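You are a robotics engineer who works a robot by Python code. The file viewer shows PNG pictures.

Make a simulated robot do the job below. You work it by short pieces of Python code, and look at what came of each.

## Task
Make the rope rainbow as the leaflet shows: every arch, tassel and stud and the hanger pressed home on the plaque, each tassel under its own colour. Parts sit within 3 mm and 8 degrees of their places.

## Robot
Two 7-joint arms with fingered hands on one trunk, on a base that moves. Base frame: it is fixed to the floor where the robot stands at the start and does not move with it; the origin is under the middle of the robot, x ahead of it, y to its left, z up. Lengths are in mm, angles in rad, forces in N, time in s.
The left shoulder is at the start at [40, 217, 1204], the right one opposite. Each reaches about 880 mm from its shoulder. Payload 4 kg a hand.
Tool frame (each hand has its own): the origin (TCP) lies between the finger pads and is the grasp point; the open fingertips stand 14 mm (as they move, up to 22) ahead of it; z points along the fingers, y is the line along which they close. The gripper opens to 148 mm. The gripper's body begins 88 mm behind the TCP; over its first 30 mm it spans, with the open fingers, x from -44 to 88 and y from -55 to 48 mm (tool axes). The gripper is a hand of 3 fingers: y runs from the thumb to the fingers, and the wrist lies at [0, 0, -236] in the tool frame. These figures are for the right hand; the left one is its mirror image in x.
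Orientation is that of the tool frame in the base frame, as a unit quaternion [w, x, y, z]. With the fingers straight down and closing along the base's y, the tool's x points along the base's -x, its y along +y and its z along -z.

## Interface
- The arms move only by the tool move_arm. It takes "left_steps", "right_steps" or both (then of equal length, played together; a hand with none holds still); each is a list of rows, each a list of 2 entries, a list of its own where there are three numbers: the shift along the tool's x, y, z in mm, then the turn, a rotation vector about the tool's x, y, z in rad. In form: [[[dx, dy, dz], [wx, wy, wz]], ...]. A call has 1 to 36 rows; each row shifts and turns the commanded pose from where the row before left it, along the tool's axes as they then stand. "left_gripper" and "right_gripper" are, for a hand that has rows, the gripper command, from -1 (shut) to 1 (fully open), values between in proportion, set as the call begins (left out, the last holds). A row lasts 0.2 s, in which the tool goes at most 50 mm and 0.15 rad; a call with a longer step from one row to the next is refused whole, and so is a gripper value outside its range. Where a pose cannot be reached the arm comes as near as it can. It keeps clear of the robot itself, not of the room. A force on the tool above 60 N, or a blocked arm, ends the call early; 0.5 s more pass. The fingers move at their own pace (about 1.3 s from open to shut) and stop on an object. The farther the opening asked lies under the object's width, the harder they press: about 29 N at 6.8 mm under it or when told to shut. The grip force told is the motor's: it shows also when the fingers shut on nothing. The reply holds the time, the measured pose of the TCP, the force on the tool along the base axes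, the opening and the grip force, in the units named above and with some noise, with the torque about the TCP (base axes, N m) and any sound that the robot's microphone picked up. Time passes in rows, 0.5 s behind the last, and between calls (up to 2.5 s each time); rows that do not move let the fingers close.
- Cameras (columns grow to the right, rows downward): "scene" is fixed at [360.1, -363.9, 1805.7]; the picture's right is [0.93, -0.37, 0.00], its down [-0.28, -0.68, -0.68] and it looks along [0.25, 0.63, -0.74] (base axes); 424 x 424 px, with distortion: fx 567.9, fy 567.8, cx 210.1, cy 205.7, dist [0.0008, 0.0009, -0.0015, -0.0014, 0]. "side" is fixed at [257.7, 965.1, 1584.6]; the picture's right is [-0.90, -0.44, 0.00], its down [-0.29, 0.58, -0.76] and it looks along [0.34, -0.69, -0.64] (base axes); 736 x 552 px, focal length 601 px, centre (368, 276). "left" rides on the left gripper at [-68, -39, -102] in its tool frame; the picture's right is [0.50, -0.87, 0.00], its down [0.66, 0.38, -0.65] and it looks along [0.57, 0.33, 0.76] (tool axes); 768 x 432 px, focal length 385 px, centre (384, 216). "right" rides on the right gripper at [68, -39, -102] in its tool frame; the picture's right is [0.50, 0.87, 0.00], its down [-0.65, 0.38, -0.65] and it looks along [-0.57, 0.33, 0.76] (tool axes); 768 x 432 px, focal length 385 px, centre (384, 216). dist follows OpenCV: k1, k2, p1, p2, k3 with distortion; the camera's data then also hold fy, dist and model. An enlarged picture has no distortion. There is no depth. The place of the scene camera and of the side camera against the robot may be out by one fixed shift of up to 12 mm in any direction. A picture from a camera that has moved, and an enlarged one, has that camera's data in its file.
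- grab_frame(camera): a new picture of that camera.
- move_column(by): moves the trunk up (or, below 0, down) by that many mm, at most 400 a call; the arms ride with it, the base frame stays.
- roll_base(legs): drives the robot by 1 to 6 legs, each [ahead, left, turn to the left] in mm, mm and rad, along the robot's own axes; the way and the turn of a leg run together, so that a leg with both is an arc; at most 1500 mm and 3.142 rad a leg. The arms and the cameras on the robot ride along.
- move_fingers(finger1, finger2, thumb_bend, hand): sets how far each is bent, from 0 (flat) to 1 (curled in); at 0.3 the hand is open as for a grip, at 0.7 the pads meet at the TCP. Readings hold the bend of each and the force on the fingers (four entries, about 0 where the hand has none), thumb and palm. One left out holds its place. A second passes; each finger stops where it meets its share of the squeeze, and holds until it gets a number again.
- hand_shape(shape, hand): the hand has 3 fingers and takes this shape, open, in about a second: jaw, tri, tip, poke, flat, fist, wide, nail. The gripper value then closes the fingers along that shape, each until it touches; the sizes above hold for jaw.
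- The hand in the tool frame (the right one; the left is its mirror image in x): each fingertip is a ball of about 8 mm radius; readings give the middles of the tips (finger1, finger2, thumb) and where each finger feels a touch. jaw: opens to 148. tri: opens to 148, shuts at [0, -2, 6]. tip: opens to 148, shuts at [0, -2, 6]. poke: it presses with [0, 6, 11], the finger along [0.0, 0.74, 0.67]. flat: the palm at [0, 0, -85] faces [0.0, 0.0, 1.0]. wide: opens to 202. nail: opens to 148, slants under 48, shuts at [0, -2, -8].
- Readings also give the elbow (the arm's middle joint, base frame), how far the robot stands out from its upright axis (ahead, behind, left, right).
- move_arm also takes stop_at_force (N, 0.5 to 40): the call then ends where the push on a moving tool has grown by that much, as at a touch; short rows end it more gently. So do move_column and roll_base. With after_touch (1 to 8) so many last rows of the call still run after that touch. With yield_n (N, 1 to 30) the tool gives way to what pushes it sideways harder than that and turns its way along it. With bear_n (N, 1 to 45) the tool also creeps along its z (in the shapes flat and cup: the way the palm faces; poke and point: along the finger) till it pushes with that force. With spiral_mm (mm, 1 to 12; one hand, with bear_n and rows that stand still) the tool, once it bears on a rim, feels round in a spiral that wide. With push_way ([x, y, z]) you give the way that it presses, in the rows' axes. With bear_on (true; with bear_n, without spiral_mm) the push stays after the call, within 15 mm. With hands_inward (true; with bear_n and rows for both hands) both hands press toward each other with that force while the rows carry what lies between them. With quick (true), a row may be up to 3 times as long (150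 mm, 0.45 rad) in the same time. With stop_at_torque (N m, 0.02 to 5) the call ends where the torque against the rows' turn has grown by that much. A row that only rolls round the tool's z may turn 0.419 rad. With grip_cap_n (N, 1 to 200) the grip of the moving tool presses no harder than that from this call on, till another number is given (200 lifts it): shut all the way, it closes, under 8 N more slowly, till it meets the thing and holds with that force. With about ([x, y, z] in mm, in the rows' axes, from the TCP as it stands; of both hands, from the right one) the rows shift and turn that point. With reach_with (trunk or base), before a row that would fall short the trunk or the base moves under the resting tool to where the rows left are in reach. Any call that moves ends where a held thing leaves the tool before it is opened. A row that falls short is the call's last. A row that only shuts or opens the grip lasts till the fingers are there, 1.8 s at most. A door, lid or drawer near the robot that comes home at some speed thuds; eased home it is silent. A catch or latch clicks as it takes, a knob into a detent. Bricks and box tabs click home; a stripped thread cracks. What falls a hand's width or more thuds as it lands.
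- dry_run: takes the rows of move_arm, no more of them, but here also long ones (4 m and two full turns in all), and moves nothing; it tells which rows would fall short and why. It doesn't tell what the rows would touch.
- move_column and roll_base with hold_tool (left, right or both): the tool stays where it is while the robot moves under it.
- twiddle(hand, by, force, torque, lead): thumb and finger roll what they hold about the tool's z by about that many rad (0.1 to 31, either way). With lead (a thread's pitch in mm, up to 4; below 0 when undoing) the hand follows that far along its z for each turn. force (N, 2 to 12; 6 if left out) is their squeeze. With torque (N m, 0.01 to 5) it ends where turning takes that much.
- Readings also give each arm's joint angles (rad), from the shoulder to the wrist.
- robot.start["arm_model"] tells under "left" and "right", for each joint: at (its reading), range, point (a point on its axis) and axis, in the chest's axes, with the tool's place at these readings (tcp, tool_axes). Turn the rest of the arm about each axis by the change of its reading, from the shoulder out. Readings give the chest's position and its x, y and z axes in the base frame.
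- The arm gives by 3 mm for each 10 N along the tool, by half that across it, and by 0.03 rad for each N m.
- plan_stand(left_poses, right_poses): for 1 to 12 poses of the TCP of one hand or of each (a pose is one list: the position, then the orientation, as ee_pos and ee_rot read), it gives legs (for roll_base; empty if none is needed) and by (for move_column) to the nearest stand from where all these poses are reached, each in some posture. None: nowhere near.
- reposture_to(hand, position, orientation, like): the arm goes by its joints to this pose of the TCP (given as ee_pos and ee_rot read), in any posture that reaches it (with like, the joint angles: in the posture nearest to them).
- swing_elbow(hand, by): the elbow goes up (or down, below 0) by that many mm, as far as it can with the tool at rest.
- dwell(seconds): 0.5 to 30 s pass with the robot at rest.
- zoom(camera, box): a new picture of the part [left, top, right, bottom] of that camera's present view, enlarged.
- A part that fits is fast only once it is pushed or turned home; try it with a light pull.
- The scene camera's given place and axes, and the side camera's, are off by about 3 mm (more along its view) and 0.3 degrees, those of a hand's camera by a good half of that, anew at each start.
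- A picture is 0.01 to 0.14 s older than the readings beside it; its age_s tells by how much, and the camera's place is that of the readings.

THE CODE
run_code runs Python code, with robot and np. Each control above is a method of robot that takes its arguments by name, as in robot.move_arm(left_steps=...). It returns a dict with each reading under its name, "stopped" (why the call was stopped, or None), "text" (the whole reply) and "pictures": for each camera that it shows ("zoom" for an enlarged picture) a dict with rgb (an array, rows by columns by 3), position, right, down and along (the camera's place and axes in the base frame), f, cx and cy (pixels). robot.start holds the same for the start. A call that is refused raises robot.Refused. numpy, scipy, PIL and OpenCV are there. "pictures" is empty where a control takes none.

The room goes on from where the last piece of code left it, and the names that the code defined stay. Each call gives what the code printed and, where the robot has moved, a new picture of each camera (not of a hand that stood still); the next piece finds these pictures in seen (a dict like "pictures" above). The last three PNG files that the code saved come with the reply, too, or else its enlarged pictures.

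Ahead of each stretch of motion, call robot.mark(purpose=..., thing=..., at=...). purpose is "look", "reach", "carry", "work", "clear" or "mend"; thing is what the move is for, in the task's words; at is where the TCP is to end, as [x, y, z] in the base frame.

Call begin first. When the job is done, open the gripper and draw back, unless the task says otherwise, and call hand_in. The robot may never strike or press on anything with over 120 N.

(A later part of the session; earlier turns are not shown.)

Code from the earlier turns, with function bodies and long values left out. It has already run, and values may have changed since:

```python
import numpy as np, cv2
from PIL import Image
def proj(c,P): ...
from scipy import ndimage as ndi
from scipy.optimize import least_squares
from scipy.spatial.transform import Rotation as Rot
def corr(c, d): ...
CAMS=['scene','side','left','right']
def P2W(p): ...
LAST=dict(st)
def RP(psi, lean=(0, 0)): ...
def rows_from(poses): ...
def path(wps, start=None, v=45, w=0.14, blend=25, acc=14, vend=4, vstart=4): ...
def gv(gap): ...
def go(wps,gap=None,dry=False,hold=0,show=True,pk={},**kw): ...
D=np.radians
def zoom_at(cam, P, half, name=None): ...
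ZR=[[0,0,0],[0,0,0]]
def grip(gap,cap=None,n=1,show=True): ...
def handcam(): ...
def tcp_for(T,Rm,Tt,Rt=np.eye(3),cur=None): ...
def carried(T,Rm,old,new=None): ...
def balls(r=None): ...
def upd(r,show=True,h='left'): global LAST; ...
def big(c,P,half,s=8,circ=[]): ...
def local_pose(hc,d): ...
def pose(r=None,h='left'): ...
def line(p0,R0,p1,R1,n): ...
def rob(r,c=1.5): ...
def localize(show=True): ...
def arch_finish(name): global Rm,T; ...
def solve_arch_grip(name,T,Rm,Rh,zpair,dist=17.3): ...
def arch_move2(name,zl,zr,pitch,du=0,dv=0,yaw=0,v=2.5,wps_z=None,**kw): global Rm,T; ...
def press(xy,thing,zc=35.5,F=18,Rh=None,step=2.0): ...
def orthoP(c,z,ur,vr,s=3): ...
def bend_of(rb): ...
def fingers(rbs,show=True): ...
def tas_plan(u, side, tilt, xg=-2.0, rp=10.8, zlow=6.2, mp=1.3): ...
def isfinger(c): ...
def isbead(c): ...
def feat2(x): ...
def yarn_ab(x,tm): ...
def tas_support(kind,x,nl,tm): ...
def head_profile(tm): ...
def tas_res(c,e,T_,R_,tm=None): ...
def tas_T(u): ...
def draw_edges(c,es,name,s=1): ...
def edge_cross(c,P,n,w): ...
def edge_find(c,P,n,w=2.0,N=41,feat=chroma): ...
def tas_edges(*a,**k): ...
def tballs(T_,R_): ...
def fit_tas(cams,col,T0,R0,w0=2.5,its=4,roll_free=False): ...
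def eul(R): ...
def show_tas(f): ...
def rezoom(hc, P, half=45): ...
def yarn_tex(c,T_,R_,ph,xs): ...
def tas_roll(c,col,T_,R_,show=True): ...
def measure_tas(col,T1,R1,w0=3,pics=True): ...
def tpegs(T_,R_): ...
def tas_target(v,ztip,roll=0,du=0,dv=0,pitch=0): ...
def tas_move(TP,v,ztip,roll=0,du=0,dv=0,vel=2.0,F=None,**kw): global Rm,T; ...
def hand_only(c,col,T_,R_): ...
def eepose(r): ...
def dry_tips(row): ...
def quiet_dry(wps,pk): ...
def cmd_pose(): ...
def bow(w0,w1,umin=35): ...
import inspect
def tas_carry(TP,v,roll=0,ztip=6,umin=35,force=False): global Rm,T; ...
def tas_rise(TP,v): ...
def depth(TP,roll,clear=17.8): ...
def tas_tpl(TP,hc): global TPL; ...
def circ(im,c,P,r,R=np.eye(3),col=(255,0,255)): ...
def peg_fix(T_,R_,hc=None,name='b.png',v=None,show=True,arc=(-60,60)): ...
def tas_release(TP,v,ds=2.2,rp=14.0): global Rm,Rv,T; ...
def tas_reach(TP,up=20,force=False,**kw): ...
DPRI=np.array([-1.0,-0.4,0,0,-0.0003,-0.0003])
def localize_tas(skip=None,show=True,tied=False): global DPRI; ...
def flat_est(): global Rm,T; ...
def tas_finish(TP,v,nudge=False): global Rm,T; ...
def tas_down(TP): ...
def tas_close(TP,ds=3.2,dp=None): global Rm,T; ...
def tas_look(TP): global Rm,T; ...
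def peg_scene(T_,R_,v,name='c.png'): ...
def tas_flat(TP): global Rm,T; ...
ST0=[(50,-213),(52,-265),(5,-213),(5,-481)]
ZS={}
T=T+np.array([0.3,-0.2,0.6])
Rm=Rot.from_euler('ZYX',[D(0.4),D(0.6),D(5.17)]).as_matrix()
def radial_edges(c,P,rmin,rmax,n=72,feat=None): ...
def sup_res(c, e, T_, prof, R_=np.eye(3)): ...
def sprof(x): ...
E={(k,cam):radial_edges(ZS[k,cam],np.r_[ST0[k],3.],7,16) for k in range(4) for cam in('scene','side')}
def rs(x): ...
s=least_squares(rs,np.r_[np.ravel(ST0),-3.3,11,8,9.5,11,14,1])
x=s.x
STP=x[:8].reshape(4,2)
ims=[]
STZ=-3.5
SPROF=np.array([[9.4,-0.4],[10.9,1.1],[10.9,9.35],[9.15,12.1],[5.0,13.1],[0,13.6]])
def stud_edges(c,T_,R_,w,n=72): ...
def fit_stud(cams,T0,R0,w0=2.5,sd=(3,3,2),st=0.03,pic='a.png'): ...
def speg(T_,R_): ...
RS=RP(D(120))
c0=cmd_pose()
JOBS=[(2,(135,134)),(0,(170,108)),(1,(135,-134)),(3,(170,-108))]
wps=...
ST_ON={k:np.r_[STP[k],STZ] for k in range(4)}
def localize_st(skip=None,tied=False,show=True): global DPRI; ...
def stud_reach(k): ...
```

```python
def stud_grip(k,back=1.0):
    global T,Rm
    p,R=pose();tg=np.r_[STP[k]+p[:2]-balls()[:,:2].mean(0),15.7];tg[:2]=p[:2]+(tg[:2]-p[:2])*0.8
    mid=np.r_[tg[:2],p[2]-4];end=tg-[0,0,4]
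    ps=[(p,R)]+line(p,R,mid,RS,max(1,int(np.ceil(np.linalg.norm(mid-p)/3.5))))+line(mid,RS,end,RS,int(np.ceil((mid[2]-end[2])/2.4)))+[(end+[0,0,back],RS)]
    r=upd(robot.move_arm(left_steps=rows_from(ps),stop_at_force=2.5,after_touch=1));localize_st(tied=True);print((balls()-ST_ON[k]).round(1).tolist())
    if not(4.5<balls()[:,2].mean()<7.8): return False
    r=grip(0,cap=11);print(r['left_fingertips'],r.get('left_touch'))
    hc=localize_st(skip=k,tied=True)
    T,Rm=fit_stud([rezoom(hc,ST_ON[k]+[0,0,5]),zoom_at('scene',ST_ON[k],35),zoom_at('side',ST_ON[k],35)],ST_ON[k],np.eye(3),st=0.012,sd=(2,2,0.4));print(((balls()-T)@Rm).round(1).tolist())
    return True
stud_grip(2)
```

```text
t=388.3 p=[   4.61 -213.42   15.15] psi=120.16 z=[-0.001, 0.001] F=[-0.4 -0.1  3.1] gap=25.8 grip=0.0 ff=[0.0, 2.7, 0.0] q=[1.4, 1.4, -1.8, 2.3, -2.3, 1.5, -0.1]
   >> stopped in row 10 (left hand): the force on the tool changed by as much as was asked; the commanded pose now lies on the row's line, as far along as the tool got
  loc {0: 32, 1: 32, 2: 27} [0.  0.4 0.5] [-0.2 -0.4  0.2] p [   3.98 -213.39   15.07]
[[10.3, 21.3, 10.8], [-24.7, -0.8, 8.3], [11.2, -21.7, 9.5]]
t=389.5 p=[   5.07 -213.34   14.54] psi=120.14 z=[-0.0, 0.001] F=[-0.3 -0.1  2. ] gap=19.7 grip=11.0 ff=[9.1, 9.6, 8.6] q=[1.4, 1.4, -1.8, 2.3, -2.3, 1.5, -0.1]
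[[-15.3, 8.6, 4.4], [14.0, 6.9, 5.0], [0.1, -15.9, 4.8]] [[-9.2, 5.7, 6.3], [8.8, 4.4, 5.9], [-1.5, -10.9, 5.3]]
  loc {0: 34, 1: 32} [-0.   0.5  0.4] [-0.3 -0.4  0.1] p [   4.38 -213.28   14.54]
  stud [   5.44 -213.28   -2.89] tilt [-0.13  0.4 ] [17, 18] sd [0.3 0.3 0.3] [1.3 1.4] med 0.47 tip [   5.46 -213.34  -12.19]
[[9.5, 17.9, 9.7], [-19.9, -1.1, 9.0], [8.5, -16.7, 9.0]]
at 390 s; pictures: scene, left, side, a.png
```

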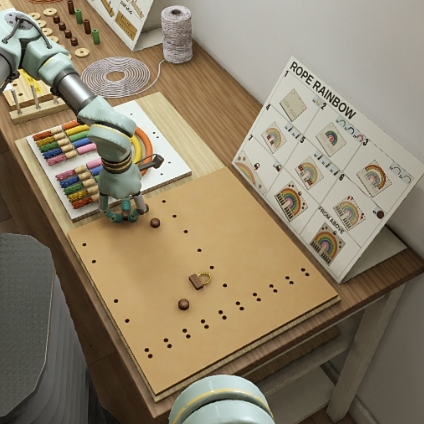

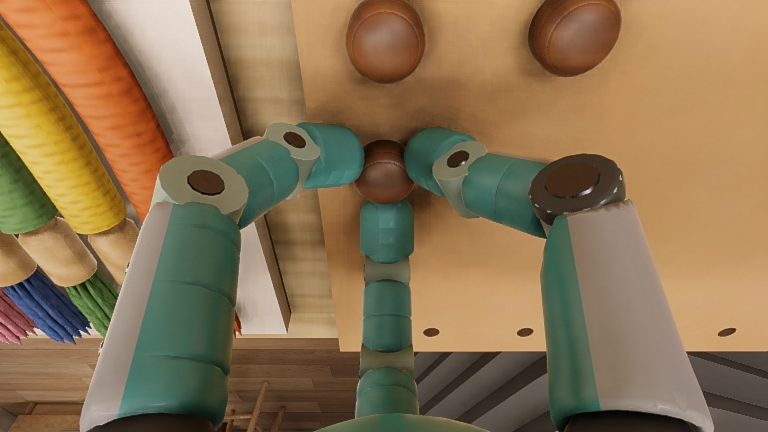

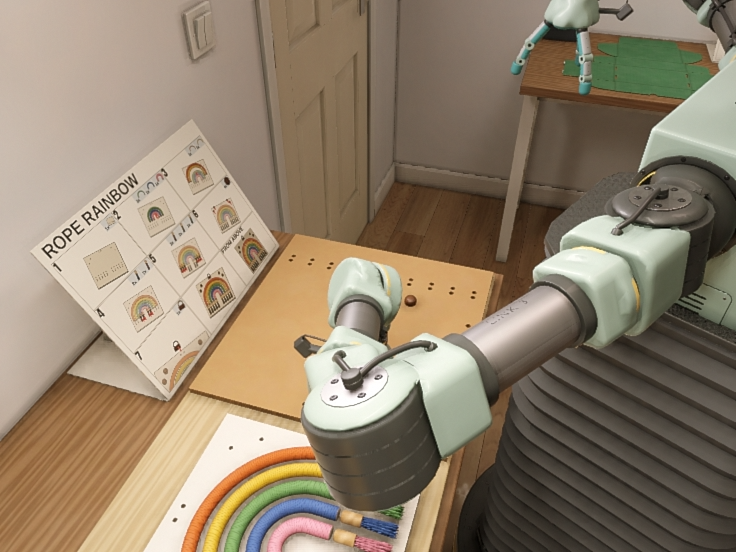

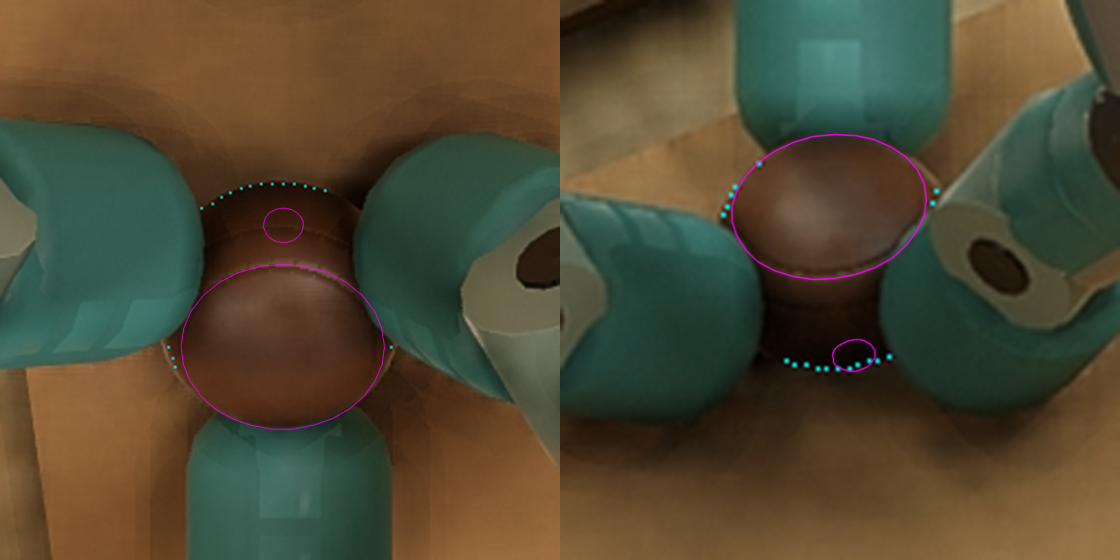

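```python
def stud_measure(T1,R1,w0=2.5,**kw):
    hc=localize();cams=[rezoom(hc,T1+[0,0,3]),zoom_at('scene',T1,35),zoom_at('side',T1,35)]
    global CAMS;CAMS=cams
    return fit_stud(cams,T1,R1,w0=w0,**kw)
def stud_carry(k,h,ztip=5.5,zc=42):
    global T,Rm
    old=pose();c0=cmd_pose();pt,Rt=tcp_for(T,np.eye(3),np.r_[h,ztip+9.3],np.eye(3));Rt=RS
    dirv=pt-c0[0];dirv[2]=0;dirv/=np.linalg.norm(dirv);zt=pt[2]-ztip-9.3+zc
    wps=[(c0[0]+[0,0,14],c0[1],7)]+bow((np.r_[c0[0][:2]+dirv[:2]*6,zt],c0[1],22),(np.r_[pt[:2]-dirv[:2]*5,zt],Rt),35 if k==3 else 0)+[(pt,Rt,12)]
    pk=dict(v=45,acc=9,vend=3,vstart=3,blend=12,start=c0)
    if not quiet_dry(wps,pk): return False
    robot.mark(purpose='carry',thing='stud',at=P2W(pt-[0,0,ztip+9]).tolist())
    r=go(wps,pk=pk);ST_ON.pop(k,None)
    localize(False);T1,R1=carried(T,Rm,old);print('expected',T1);T,Rm=stud_measure(T1,R1,st=0.02,sd=(1.5,1.5,1.2));print(((balls()-T)@Rm).round(1).tolist())
    return True
stud_carry(2,(135,134))
```

```text
t=393.6 p=[132.94 134.22  33.19] psi=120.13 z=[-0.001, 0.001] F=[ 0.  -0.4 -0.1] gap=19.7 grip=10.9 ff=[9.4, 8.9, 9.2] q=[1.3, 1.6, -1.6, 1.0, -1.8, 1.5, -1.6]
expected [133.09 134.95  14.57]
  loc 2 156 [-0.6 -0.1  1.5] [-0.1 -1.2  0.7] p [132.03 134.95  32.  ]
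  stud [133.42 134.98  14.23] tilt [-0.6   1.49] [23, 18] sd [0.3 0.2 0.2] [2.1 2.2] med 0.79 tip [133.52 134.73   4.93]
[[9.3, 17.7, 10.3], [-18.8, -0.2, 9.6], [8.3, -16.9, 8.9]]
at 394 s; pictures: scene, left, side, a.png
```

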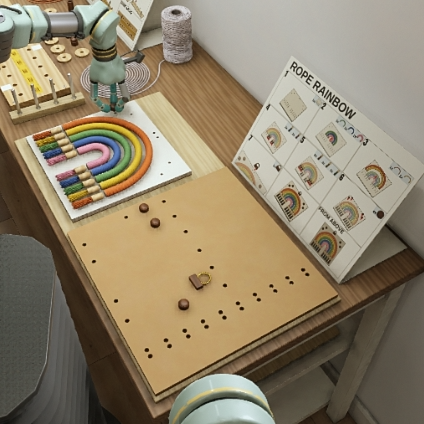

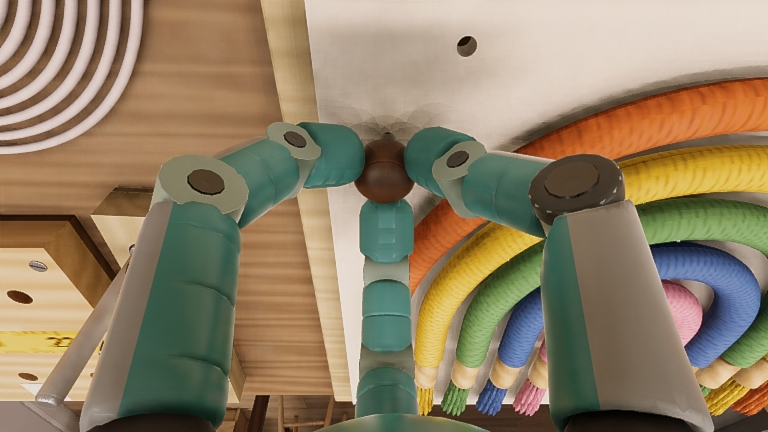

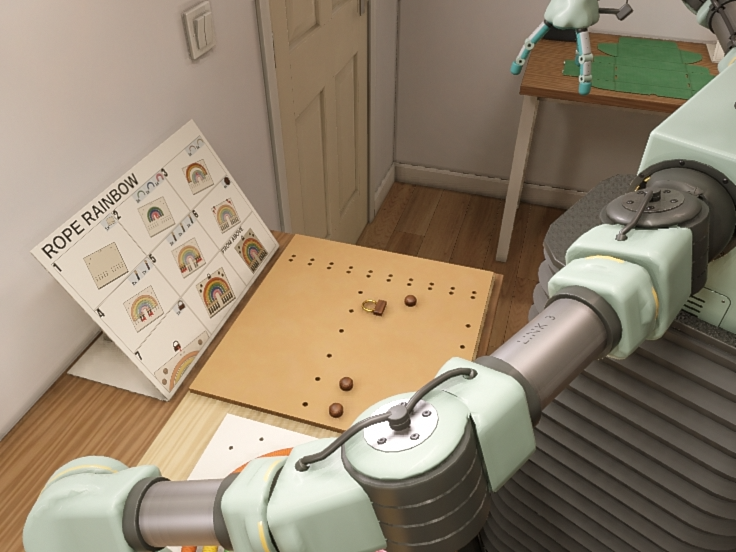

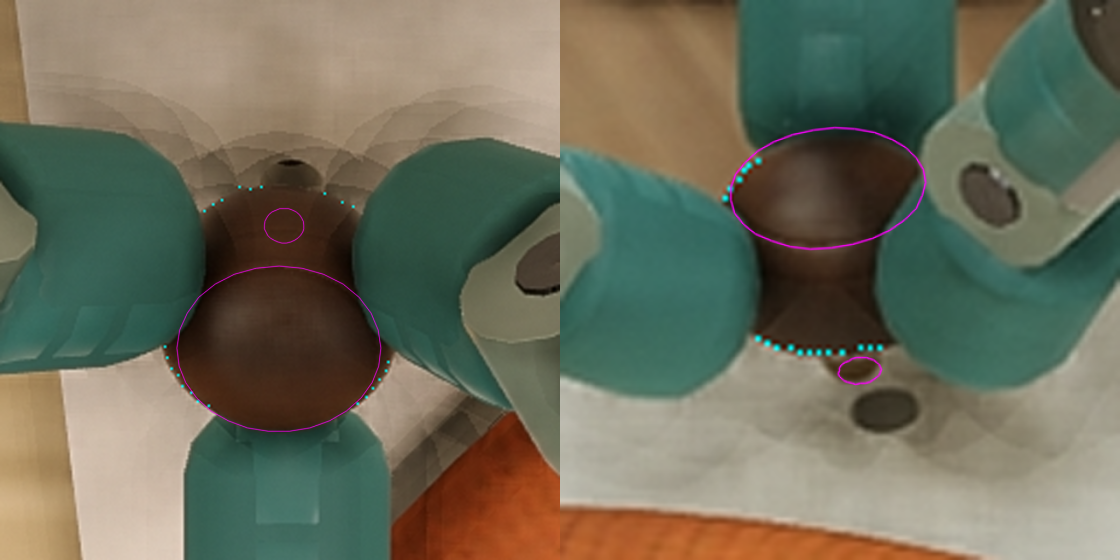

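```python
def peg_view(P,R_,holes,cams=('scene',),name='c.png',half=12):
    ims=[]
    for cam in cams:
        Pm=np.mean(list(P)+[np.r_[h,0] for h in holes],0);c=zoom_at(cam,Pm,20);s=c['f']/((Pm-c['position'])@c['along'])
        h=int(half*s);S=max(1,int(round(300/h)));x0,y0=proj(c,Pm);x0=int(x0)-h;y0=int(y0)-h
        if x0<0 or y0<0 or y0+2*h>c['rgb'].shape[0] or x0+2*h>c['rgb'].shape[1]: continue
        im=cv2.resize(c['rgb'][y0:y0+2*h,x0:x0+2*h],None,fx=S,fy=S,interpolation=cv2.INTER_CUBIC)
        im=np.clip((im.astype(float)-im.mean())*1.4+140,0,255).astype(np.uint8)
        def cc(Pc,r,R,col):
            for t in np.linspace(0,2*np.pi,30,endpoint=False):
                u=(np.array(proj(c,np.asarray(Pc)+R@[r*np.cos(t),r*np.sin(t),0]))-[x0,y0]+0.5)*S-0.5;cv2.circle(im,(int(round(u[0])),int(round(u[1]))),1,col,-1)
        for Pc in P: cc(Pc+R_@[0,0,0.4],2.0,R_,(255,0,255));cc(Pc+R_@[0,0,2.0],2.9,R_,(255,0,0))
        for ho in holes: cc(np.r_[ho,0],3.3,np.eye(3),(0,255,0))
        k=600/im.shape[0];ims.append(cv2.resize(im,(600,600)))
        J=np.array([np.array(proj(c,P[0]+e))-proj(c,P[0]) for e in np.eye(3)])*S*k;print(cam,'px per mm U,V,z',J.round(1).tolist())
    Image.fromarray(np.hstack(ims)).save(name)
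peg_view([speg(T,Rm)],Rm,[(135,134)])
z=rezoom(localize(),[135,134,0],10);im=z['rgb'].copy();circ(im,z,[135,134,0],3.3,col=(0,255,0));circ(im,z,T+Rm@[0,0,1.1],10.9,Rm);circ(im,z,T+Rm@[0,0,-0.4],9.4,Rm,(255,0,0));Image.fromarray(im).save('b.png')
```

```text
scene px per mm U,V,z [[23.8, -8.2], [-10.7, -14.1], [-3.1, -20.6]]
  loc 2 156 [-0.6 -0.1  1.5] [-0.1 -1.1  0.7] p [132.03 134.95  31.99]
at 394 s; pictures: c.png, b.png
```

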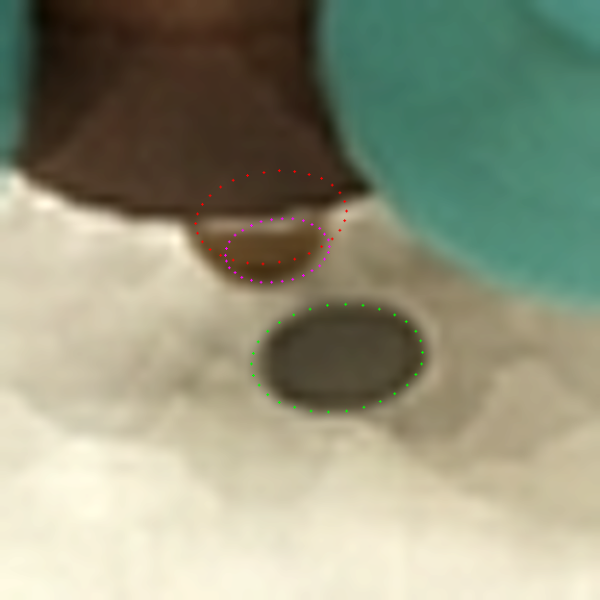

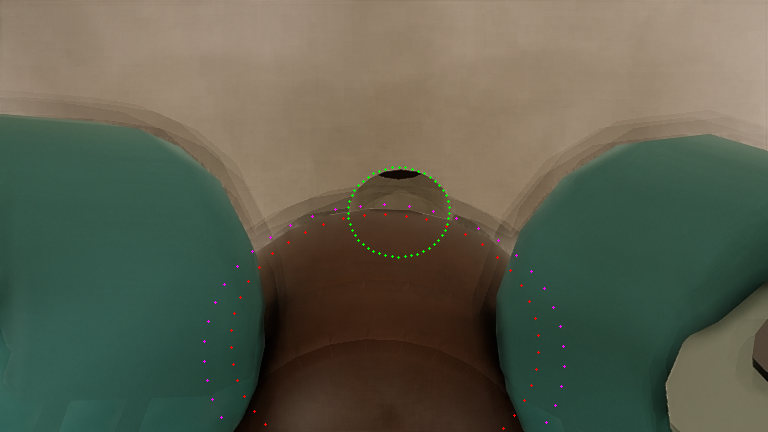

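```python
def stud_insert(h,zt=-8.0,F=3.5):
    global T,Rm
    old=pose();tip=speg(T,Rm);d=np.r_[np.array(h)-tip[:2],0];z1=min(tip[2]-0.4,0.8)
    wps=[(old[0]+d+[0,0,z1-tip[2]],old[1],2.2),(old[0]+d+[0,0,-1.5-tip[2]],old[1],2.0),(old[0]+d+[0,0,zt-tip[2]],old[1],3)];print('move',wps[-1][0]-old[0])
    r=go(wps,pk=dict(v=3,acc=5,vend=2,vstart=1.5,blend=0.3),stop_at_force=F)
    localize(False);T1,R1=carried(T,Rm,old);print('expected',T1);T,Rm=stud_measure(T1,R1,st=0.015,sd=(1,1,1));print(((balls()-T)@Rm).round(1).tolist())
T=np.array([133.05,135.0,14.3]);Rm=np.eye(3)
stud_insert((135,134))
```

```text
move [  1.95  -1.   -13.  ]
t=395.2 p=[136.19 133.16  18.4 ] psi=120.07 z=[-0.001, 0.002] F=[-2.4 -0.   1.3] gap=19.7 grip=11.1 ff=[9.0, 10.3, 8.7] q=[1.2, 1.6, -1.7, 1.0, -1.8, 1.4, -1.6]
expected [135.97 133.8    1.23]
  loc 1 124 [-0.6  1.2  0.4] [-0.5  0.5 -0.5] p [134.95 133.74  18.88]
  stud [136.12 133.89   1.24] tilt [-0.24  0.37] [20, 19] sd [0.3 0.2 0.2] [1.6 1.6] med 0.47 tip [136.16 133.83  -8.06]
[[9.4, 17.8, 9.8], [-21.1, -0.0, 9.8], [8.4, -16.9, 9.2]]
at 395 s; pictures: scene, left, side, a.png
```

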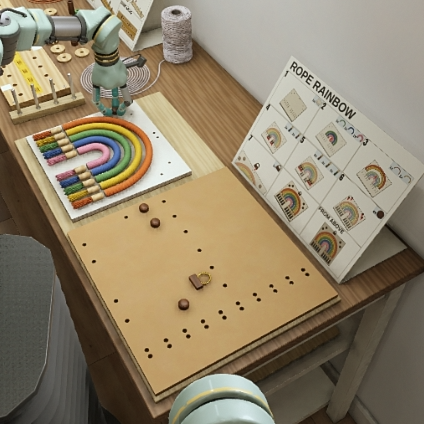

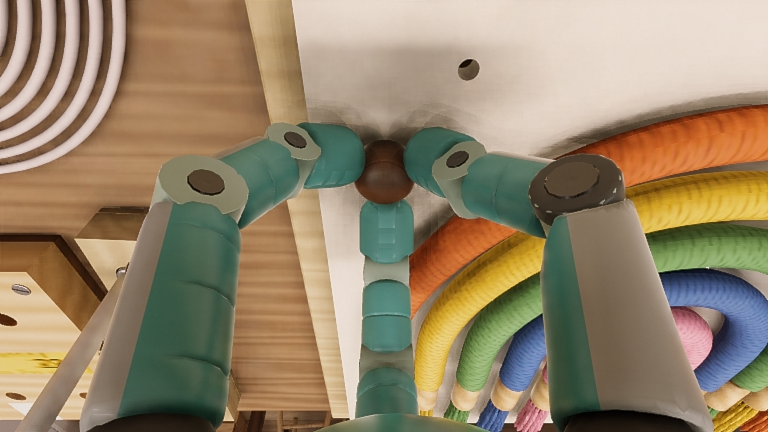

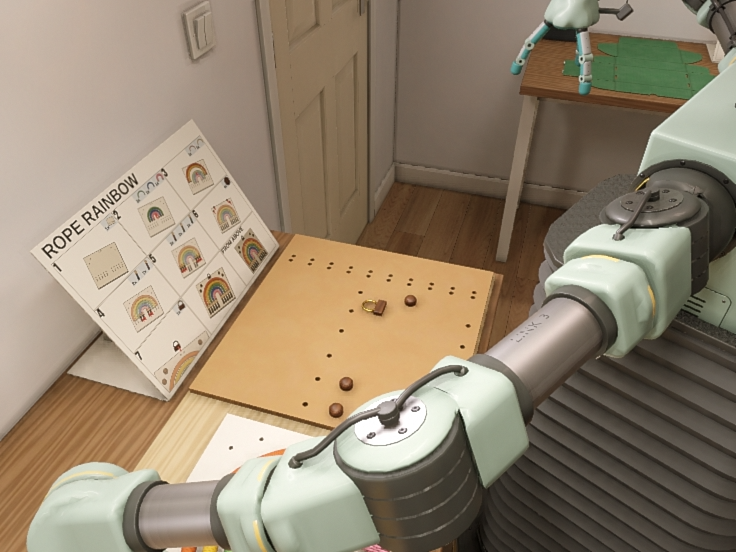

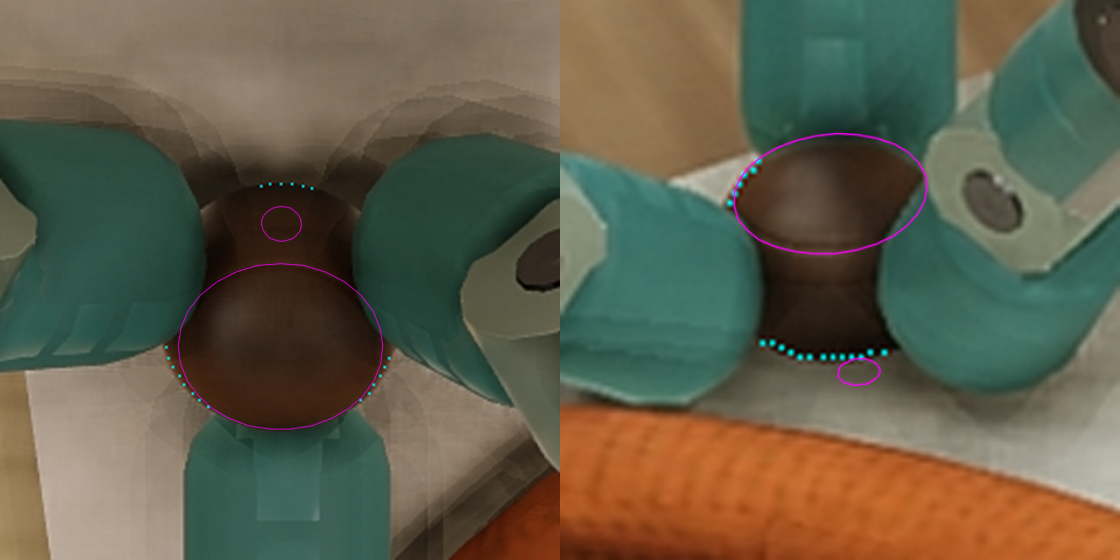

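```python
def stud_finish(h):
    global T,Rm
    p,R=pose();top=np.r_[h,38.5];robot.mark(purpose='clear',thing='stud',at=P2W(top).tolist())
    rows=[ZR]+path([(p+[0,0,7],R,5),(top,RS,7)],v=7,w=0.06,acc=8,vend=3,vstart=2,blend=4)
    r=upd(robot.move_arm(left_steps=rows,left_gripper=gv(25)));localize(False)
    if r['stopped']: go([(top,RS)],pk=dict(v=7,w=0.06,acc=8,vend=3,vstart=3));localize(False)
    T,Rm=stud_measure(np.r_[h,0.],np.eye(3),st=0.04)
    if T[2]<2 and np.linalg.norm(T[:2]-h)<1.5 and pose()[0][2]>36:
        ok=press(h,'stud',zc=31,Rh=RS);localize(False);print('SNAP',ok);return ok
    return False
stud_finish((135,134))
```

```text
t=397.0 p=[137.24 133.45  37.58] psi=120.06 z=[0.002, 0.001] F=[-0.3 -0.3  0.3] gap=25.1 grip=0.2 ff=[0.0, 0.0, 0.0] q=[1.3, 1.6, -1.6, 1.0, -1.8, 1.5, -1.6]
  loc 1 166 [-0.6  1.   1.1] [-0.8 -0.4  0. ] p [135.69 134.14  37.43]
  stud [135.18 133.34  -0.24] tilt [2.71 2.16] [67, 63] sd [0.2 0.2 0.1] [1.3 1.7] med 0.67 tip [134.74 132.99  -9.53]
t=400.5 p=[136.07 135.22  32.54] psi=120.04 z=[-0.0, 0.002] F=[-2.6 -1.2  4.2] gap=0.0 grip=13.4 ff=[0.1, 0.0, 0.0] q=[1.2, 1.6, -1.6, 1.0, -1.8, 1.5, -1.6]
   >> heard: snap
   >> stopped in row 11 (left hand): the force on the tool changed by as much as was asked; the commanded pose now lies on the row's line, as far along as the tool got
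SNAP True
at 401 s; pictures: scene, left, side, a.png
```

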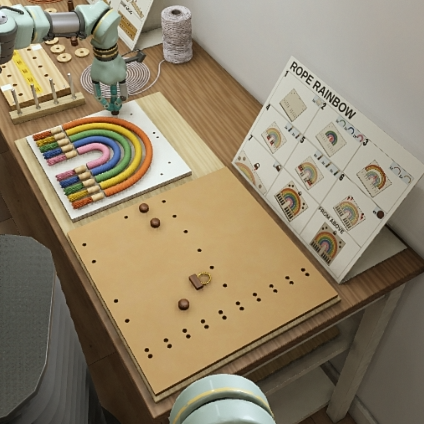

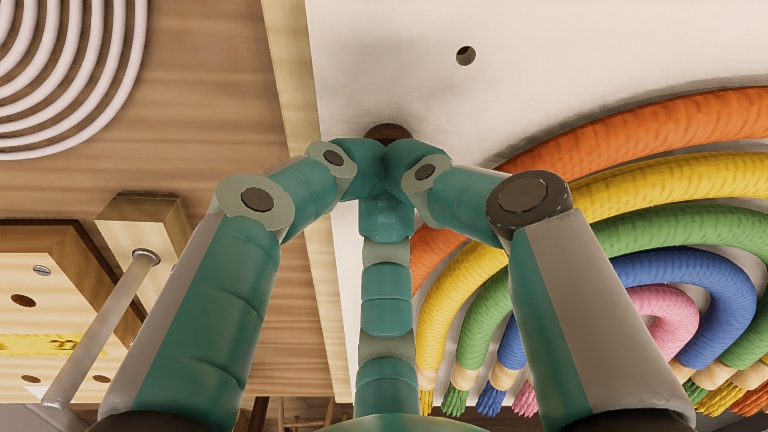

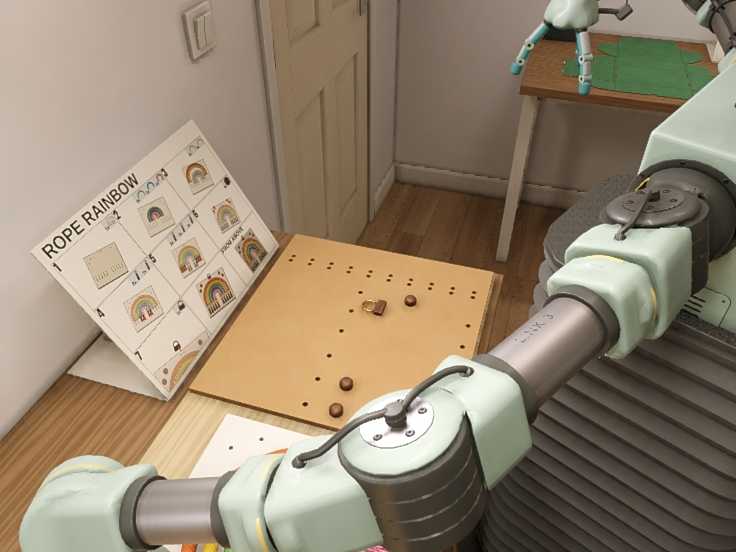

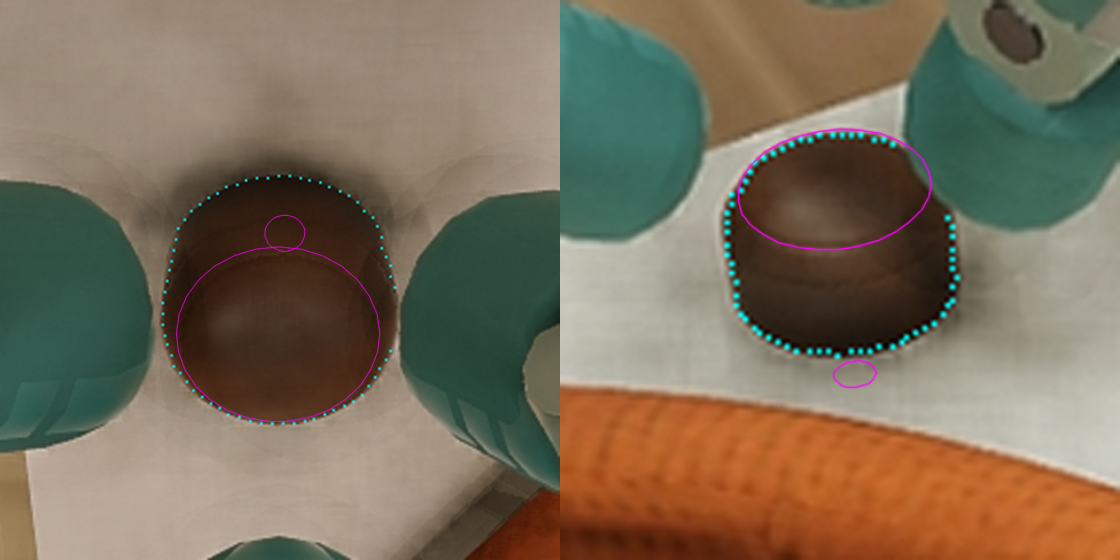

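```python
exec(inspect.getsource(stud_carry).replace('st=0.02','st=0.006'))
def stud_fetch(k,h):
    if stud_reach(k) and stud_grip(k,back=1.3) and min(LAST['left_finger forces'][:2])>4 and stud_carry(k,h):
        peg_view([speg(T,Rm)],Rm,[h],cams=('scene','side'))
        z=rezoom(localize(False),np.r_[h,0],10);im=z['rgb'].copy();circ(im,z,np.r_[h,0],3.3,col=(0,255,0));circ(im,z,T+Rm@[0,0,1.1],10.9,Rm);circ(im,z,T+Rm@[0,0,12.1],9.15,Rm,(255,0,0));Image.fromarray(im).save('b.png')
stud_fetch(0,(170,108))
```

```text
t=403.7 p=[  49.72 -213.55   29.88] psi=120.04 z=[0.001, -0.001] F=[-0.5  0.9  0.7] gap=23.7 grip=0.2 ff=[0.0, 0.0, 0.0] q=[1.2, 1.4, -1.5, 2.2, -2.3, 1.6, -0.3]
  loc {0: 38, 1: 25} [-1.8  0.7 -0.9] [-0.4 -1.2 -0.7] p [  49.69 -211.62   31.02]
[[12.0, 22.0, 25.4], [-23.9, 0.7, 25.5], [11.5, -18.9, 25.2]]
  stud [  50.24 -213.28   -3.49] tilt [-0.53  1.5 ] [48, 55] sd [0.2 0.2 0.2] [1.6 2. ] med 0.37 tip [  50.33 -213.53  -12.79]
t=406.4 p=[  50.13 -216.57   15.85] psi=119.96 z=[-0.0, 0.001] F=[0.  0.2 0.7] gap=24.3 grip=0.1 ff=[0.0, 0.0, 0.1] q=[1.2, 1.4, -1.5, 2.2, -2.3, 1.6, -0.3]
   >> a touch in row 9; it went on from row 10
  loc {0: 23, 1: 15} [-1.9  0.7 -0.8] [-0.4 -1.5 -0.3] p [  50.09 -214.47   16.98]
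[[12.4, 19.1, 11.4], [-23.6, -2.0, 11.5], [11.9, -21.8, 11.1]]
at 406 s; pictures: scene, left, side, a.png
```

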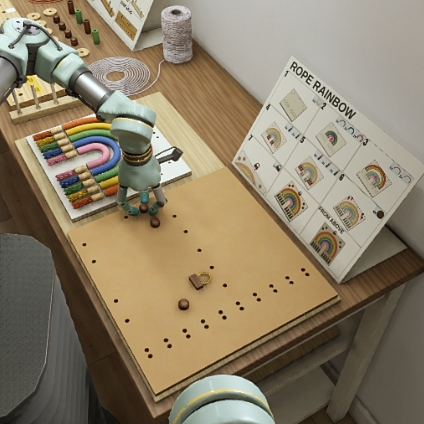

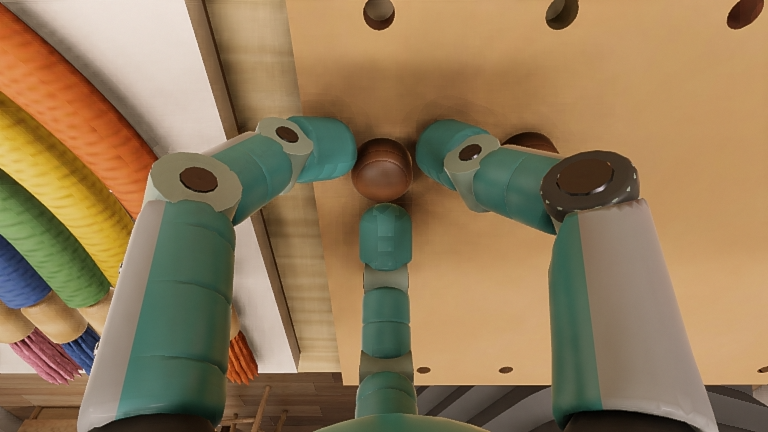

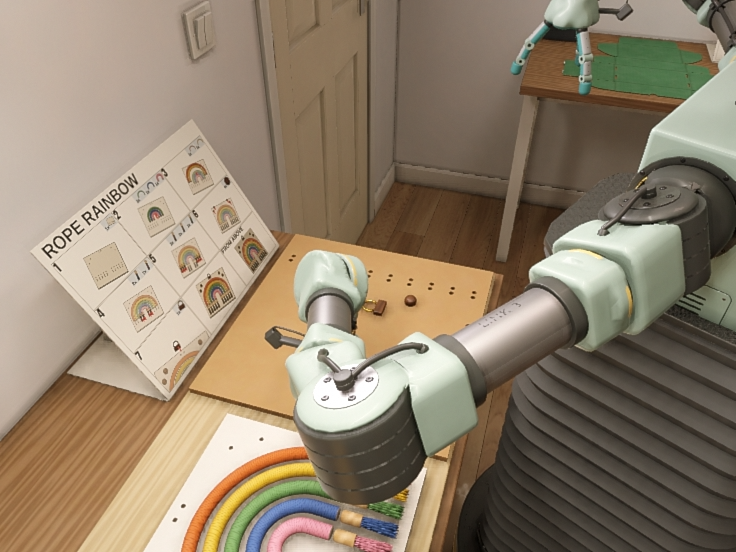

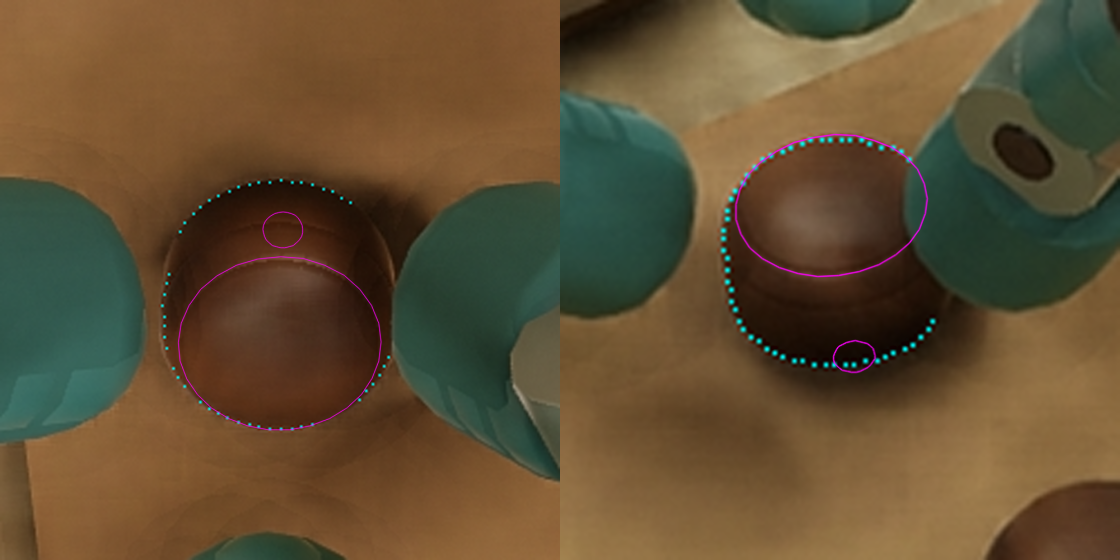

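```python
def stud_close(k):
    global T,Rm
    r=grip(0,cap=11);print(r['left_fingertips'],r.get('left_touch'))
    hc=localize_st(skip=k,tied=True)
    T,Rm=fit_stud([rezoom(hc,ST_ON[k]+[0,0,5]),zoom_at('scene',ST_ON[k],35),zoom_at('side',ST_ON[k],35)],ST_ON[k],np.eye(3),st=0.006,sd=(2,2,0.4));print(((balls()-T)@Rm).round(1).tolist())
    return r['left_opening']>18.5 if 'left_opening' in r else True
def stud_views(h):
    peg_view([speg(T,Rm)],Rm,[h],cams=('scene','side'))
    z=rezoom(localize(False),np.r_[h,0],10);im=z['rgb'].copy();circ(im,z,np.r_[h,0],3.3,col=(0,255,0));circ(im,z,T+Rm@[0,0,1.1],10.9,Rm);circ(im,z,T+Rm@[0,0,12.1],9.15,Rm,(255,0,0));Image.fromarray(im).save('b.png')
p,R=pose();go([(p+[0,0.9,-1.4],R)],pk=dict(v=2,acc=5,vend=2,vstart=2));localize_st(tied=True);print((balls()-ST_ON[0]).round(1).tolist())
print([k for k in LAST if k.startswith('left')])
if (balls()-ST_ON[0])[:,2].mean()<10.6 and stud_close(0) and min(LAST['left_finger forces'][:2])>4 and stud_carry(0,(170,108)): stud_views((170,108))
```

```text
t=407.3 p=[  49.51 -213.01   15.65] psi=120.00 z=[0.002, 0.002] F=[ 0.1  0.3 -0.9] gap=24.3 grip=0.0 ff=[0.0, 0.1, 0.0] q=[1.2, 1.4, -1.5, 2.2, -2.3, 1.6, -0.3]
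  loc {0: 25, 1: 16} [-0.6  0.4 -1.1] [-0.  -0.1 -0.2] p [  49.94 -212.39   16.7 ]
[[12.2, 21.2, 11.2], [-23.7, 0.0, 11.1], [11.8, -19.7, 10.9]]
['left_ee_pos', 'left_ee_rot', 'left_contact_force', 'left_moment', 'left_finger_gap', 'left_grip_force', 'left_shape', 'left_bend', 'left_finger forces', 'left_fingertips', 'left_joint angles', 'left_elbow', "left joints allow a turn about the tool's z of"]
at 407 s; pictures: scene, side
```

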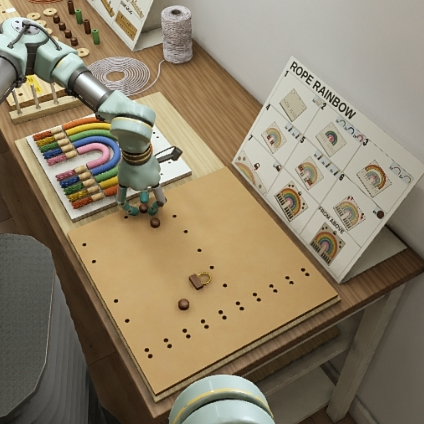

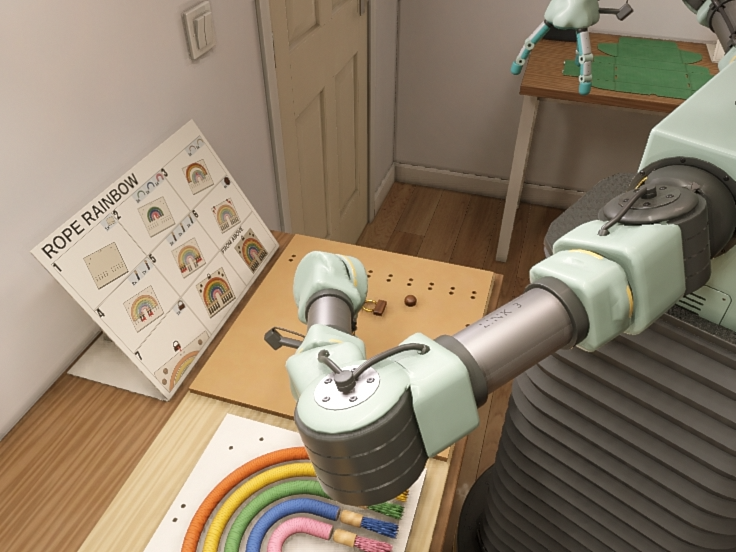

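```python
p,R=pose();go([(p+[0,-0.2,-1.3],R)],pk=dict(v=2,acc=5,vend=2,vstart=2));localize_st(tied=True);print((balls()-ST_ON[0]).round(1).tolist())
stud_close(0)
if LAST['left_finger_gap']>18.3 and min(LAST['left_finger forces'][:2])>4 and stud_carry(0,(170,108)): stud_views((170,108))
```

```text
t=407.8 p=[  50.37 -213.57   14.72] psi=120.02 z=[0.003, 0.003] F=[0.4 1.3 2. ] gap=24.3 grip=0.0 ff=[1.6, 0.6, 0.6] q=[1.2, 1.4, -1.5, 2.2, -2.3, 1.6, -0.3]
  loc {0: 27, 1: 15} [-0.6  1.1 -0.8] [-0.9 -0.1 -0.2] p [  49.96 -212.99   16.17]
[[12.3, 20.6, 10.7], [-23.7, -0.6, 10.6], [11.8, -20.2, 10.3]]
t=408.6 p=[  49.57 -214.37   14.58] psi=120.00 z=[0.002, 0.002] F=[0.4 0.2 2.6] gap=20.1 grip=11.3 ff=[6.7, 6.9, 7.4] q=[1.2, 1.4, -1.5, 2.2, -2.3, 1.6, -0.3]
[[-13.8, 8.2, 5.2], [15.5, 7.2, 5.2], [0.1, -15.9, 4.7]] [[-9.2, 6.5, 5.1], [9.5, 5.5, 5.2], [0.3, -11.0, 6.4]]
  loc {1: 18} [-1.1  0.7 -1.1] [-0.3 -0.4 -0.6] p [  49.78 -213.26   15.9 ]
  stud [  49.09 -213.99   -3.02] tilt [-0.06  0.07] [17, 18] sd [0.2 0.3 0.3] [0.7 0.7] med 0.53 tip [  49.1  -214.    -12.32]
[[10.2, 17.6, 10.3], [-19.6, -0.8, 10.2], [10.2, -15.9, 10.6]]
t=412.6 p=[168.77 107.52  32.4 ] psi=119.86 z=[0.0, 0.0] F=[1.  0.6 0.1] gap=19.7 grip=11.0 ff=[10.0, 8.8, 9.0] q=[1.1, 1.5, -1.4, 1.0, -1.9, 1.6, -1.6]
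expected [168.33 107.47  13.15]
  loc 2 160 [-0.8 -0.5  0. ] [-0.8  0.7 -1. ] p [169.07 108.28  32.08]
  stud [169.22 108.16  14.62] tilt [0.   0.29] [27, 19] sd [0.2 0.2 0.2] [0.7 0.7] med 0.54 tip [169.22 108.12   5.32]
[[9.3, 16.9, 8.9], [-19.4, 0.0, 9.1], [9.4, -16.6, 9.2]]
scene px per mm U,V,z [[22.8, -8.0], [-10.7, -13.6], [-2.5, -19.9]]
at 413 s; pictures: scene, left, side, a.png, c.png, b.png
```

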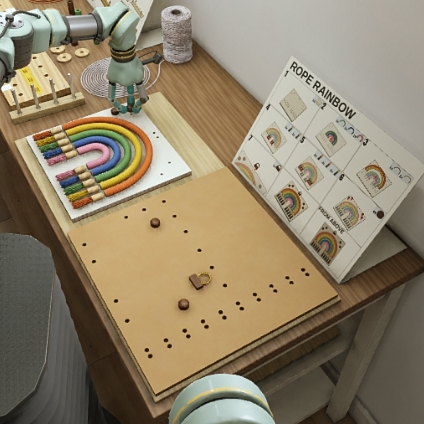

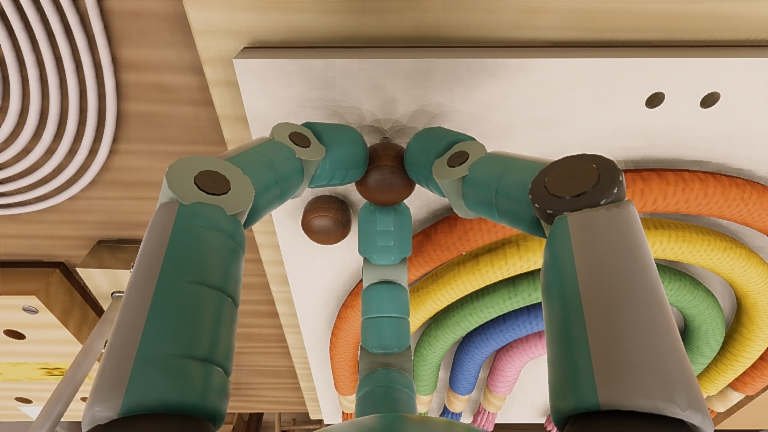

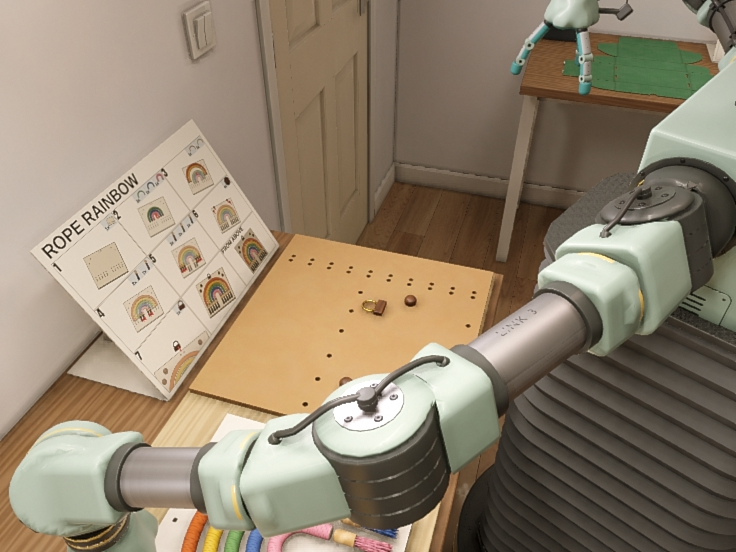

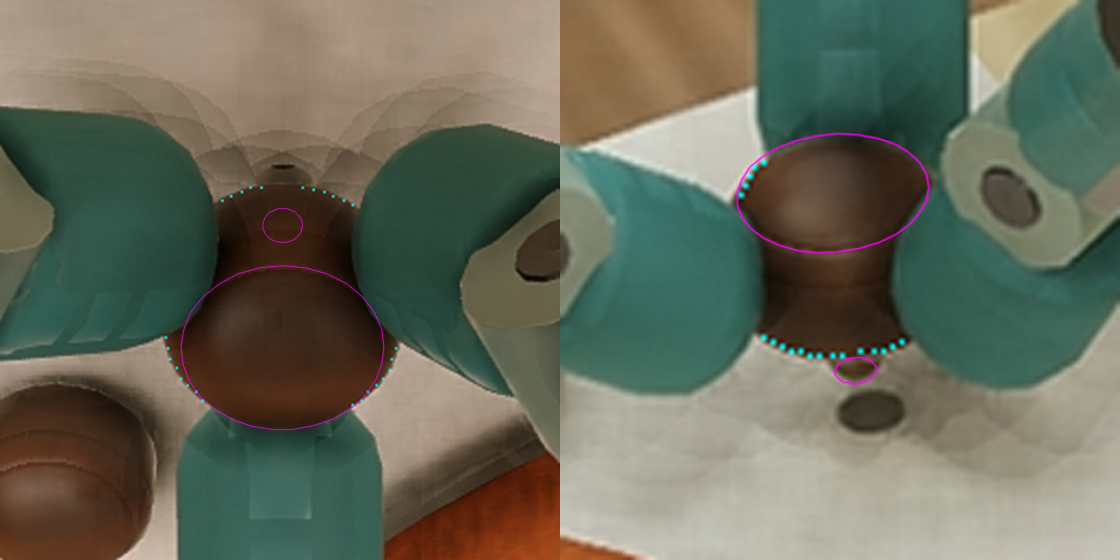

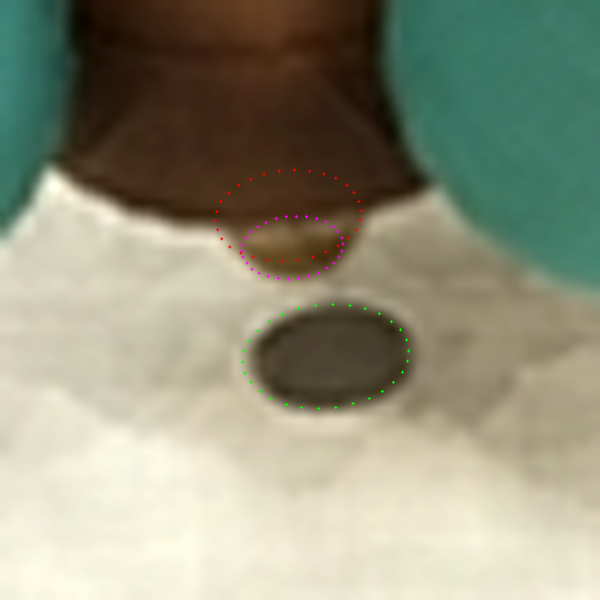

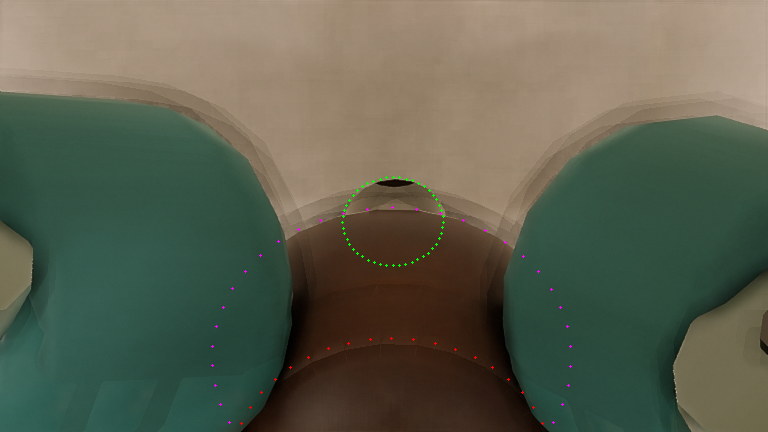

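```python
def stud_insert(h,zt=-8.0,F=3.5,gain=0.7):
    global T,Rm
    old=pose();tip=speg(T,Rm);d=np.r_[np.array(h)-tip[:2],0]*gain;z1=min(tip[2]-0.4,0.8)
    wps=[(old[0]+d+[0,0,z1-tip[2]],old[1],2.2),(old[0]+d+[0,0,-1.5-tip[2]],old[1],2.0),(old[0]+d+[0,0,zt-tip[2]],old[1],3)];print('move',wps[-1][0]-old[0])
    r=go(wps,pk=dict(v=3,acc=5,vend=2,vstart=1.5,blend=0.3),stop_at_force=F)
    localize(False);T1,R1=carried(T,Rm,old);print('expected',T1);T,Rm=stud_measure(T1,R1,st=0.006,sd=(1,1,1));print(((balls()-T)@Rm).round(1).tolist())
    return T[2]<4.5
exec(inspect.getsource(stud_finish).replace('st=0.04','st=0.01'))
if stud_insert((170,108)): stud_finish((170,108))
else: stud_views((170,108))
```

```text
move [  0.55  -0.08 -13.32]
t=414.3 p=[170.09 107.64  17.03] psi=119.96 z=[0.0, 0.001] F=[-0.5 -0.9  1.7] gap=19.7 grip=10.4 ff=[9.0, 9.6, 10.1] q=[1.1, 1.5, -1.4, 0.9, -1.8, 1.5, -1.6]
expected [170.65 108.81   0.62]
  loc 2 114 [-1.2  0.3 -1. ] [-0.5 -0.3  0.9] p [170.48 108.89  18.  ]
  stud [170.75 108.45   0.41] tilt [0.01 0.33] [20, 20] sd [0.2 0.2 0.2] [0.7 0.7] med 0.54 tip [170.75 108.4   -8.89]
[[11.0, 16.2, 9.7], [-19.5, 0.3, 9.2], [9.2, -16.3, 9.3]]
t=416.1 p=[171.14 107.64  39.82] psi=119.88 z=[0.003, 0.001] F=[-0.1  0.   0.7] gap=26.4 grip=0.0 ff=[0.1, 0.1, 0.0] q=[1.1, 1.5, -1.4, 1.0, -1.9, 1.6, -1.6]
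  loc 2 149 [-0.2  0.8  1.3] [-1.1  0.4 -0.3] p [169.54 107.83  39.42]
  stud [169.49 108.24  -0.27] tilt [0.51 0.67] [63, 65] sd [0.1 0.1 0.1] [0.9 1. ] med 0.64 tip [169.41 108.13  -9.57]
t=418.8 p=[171.55 108.24  33.39] psi=119.92 z=[0.002, 0.002] F=[-0.8  0.   4.4] gap=0.0 grip=14.5 ff=[0.0, 0.0, 0.0] q=[1.1, 1.5, -1.4, 0.9, -1.9, 1.6, -1.6]
   >> heard: snap
   >> stopped in row 11 (left hand): the force on the tool changed by as much as was asked; the commanded pose now lies on the row's line, as far along as the tool got
SNAP True
at 419 s; pictures: scene, left, side, a.png
```

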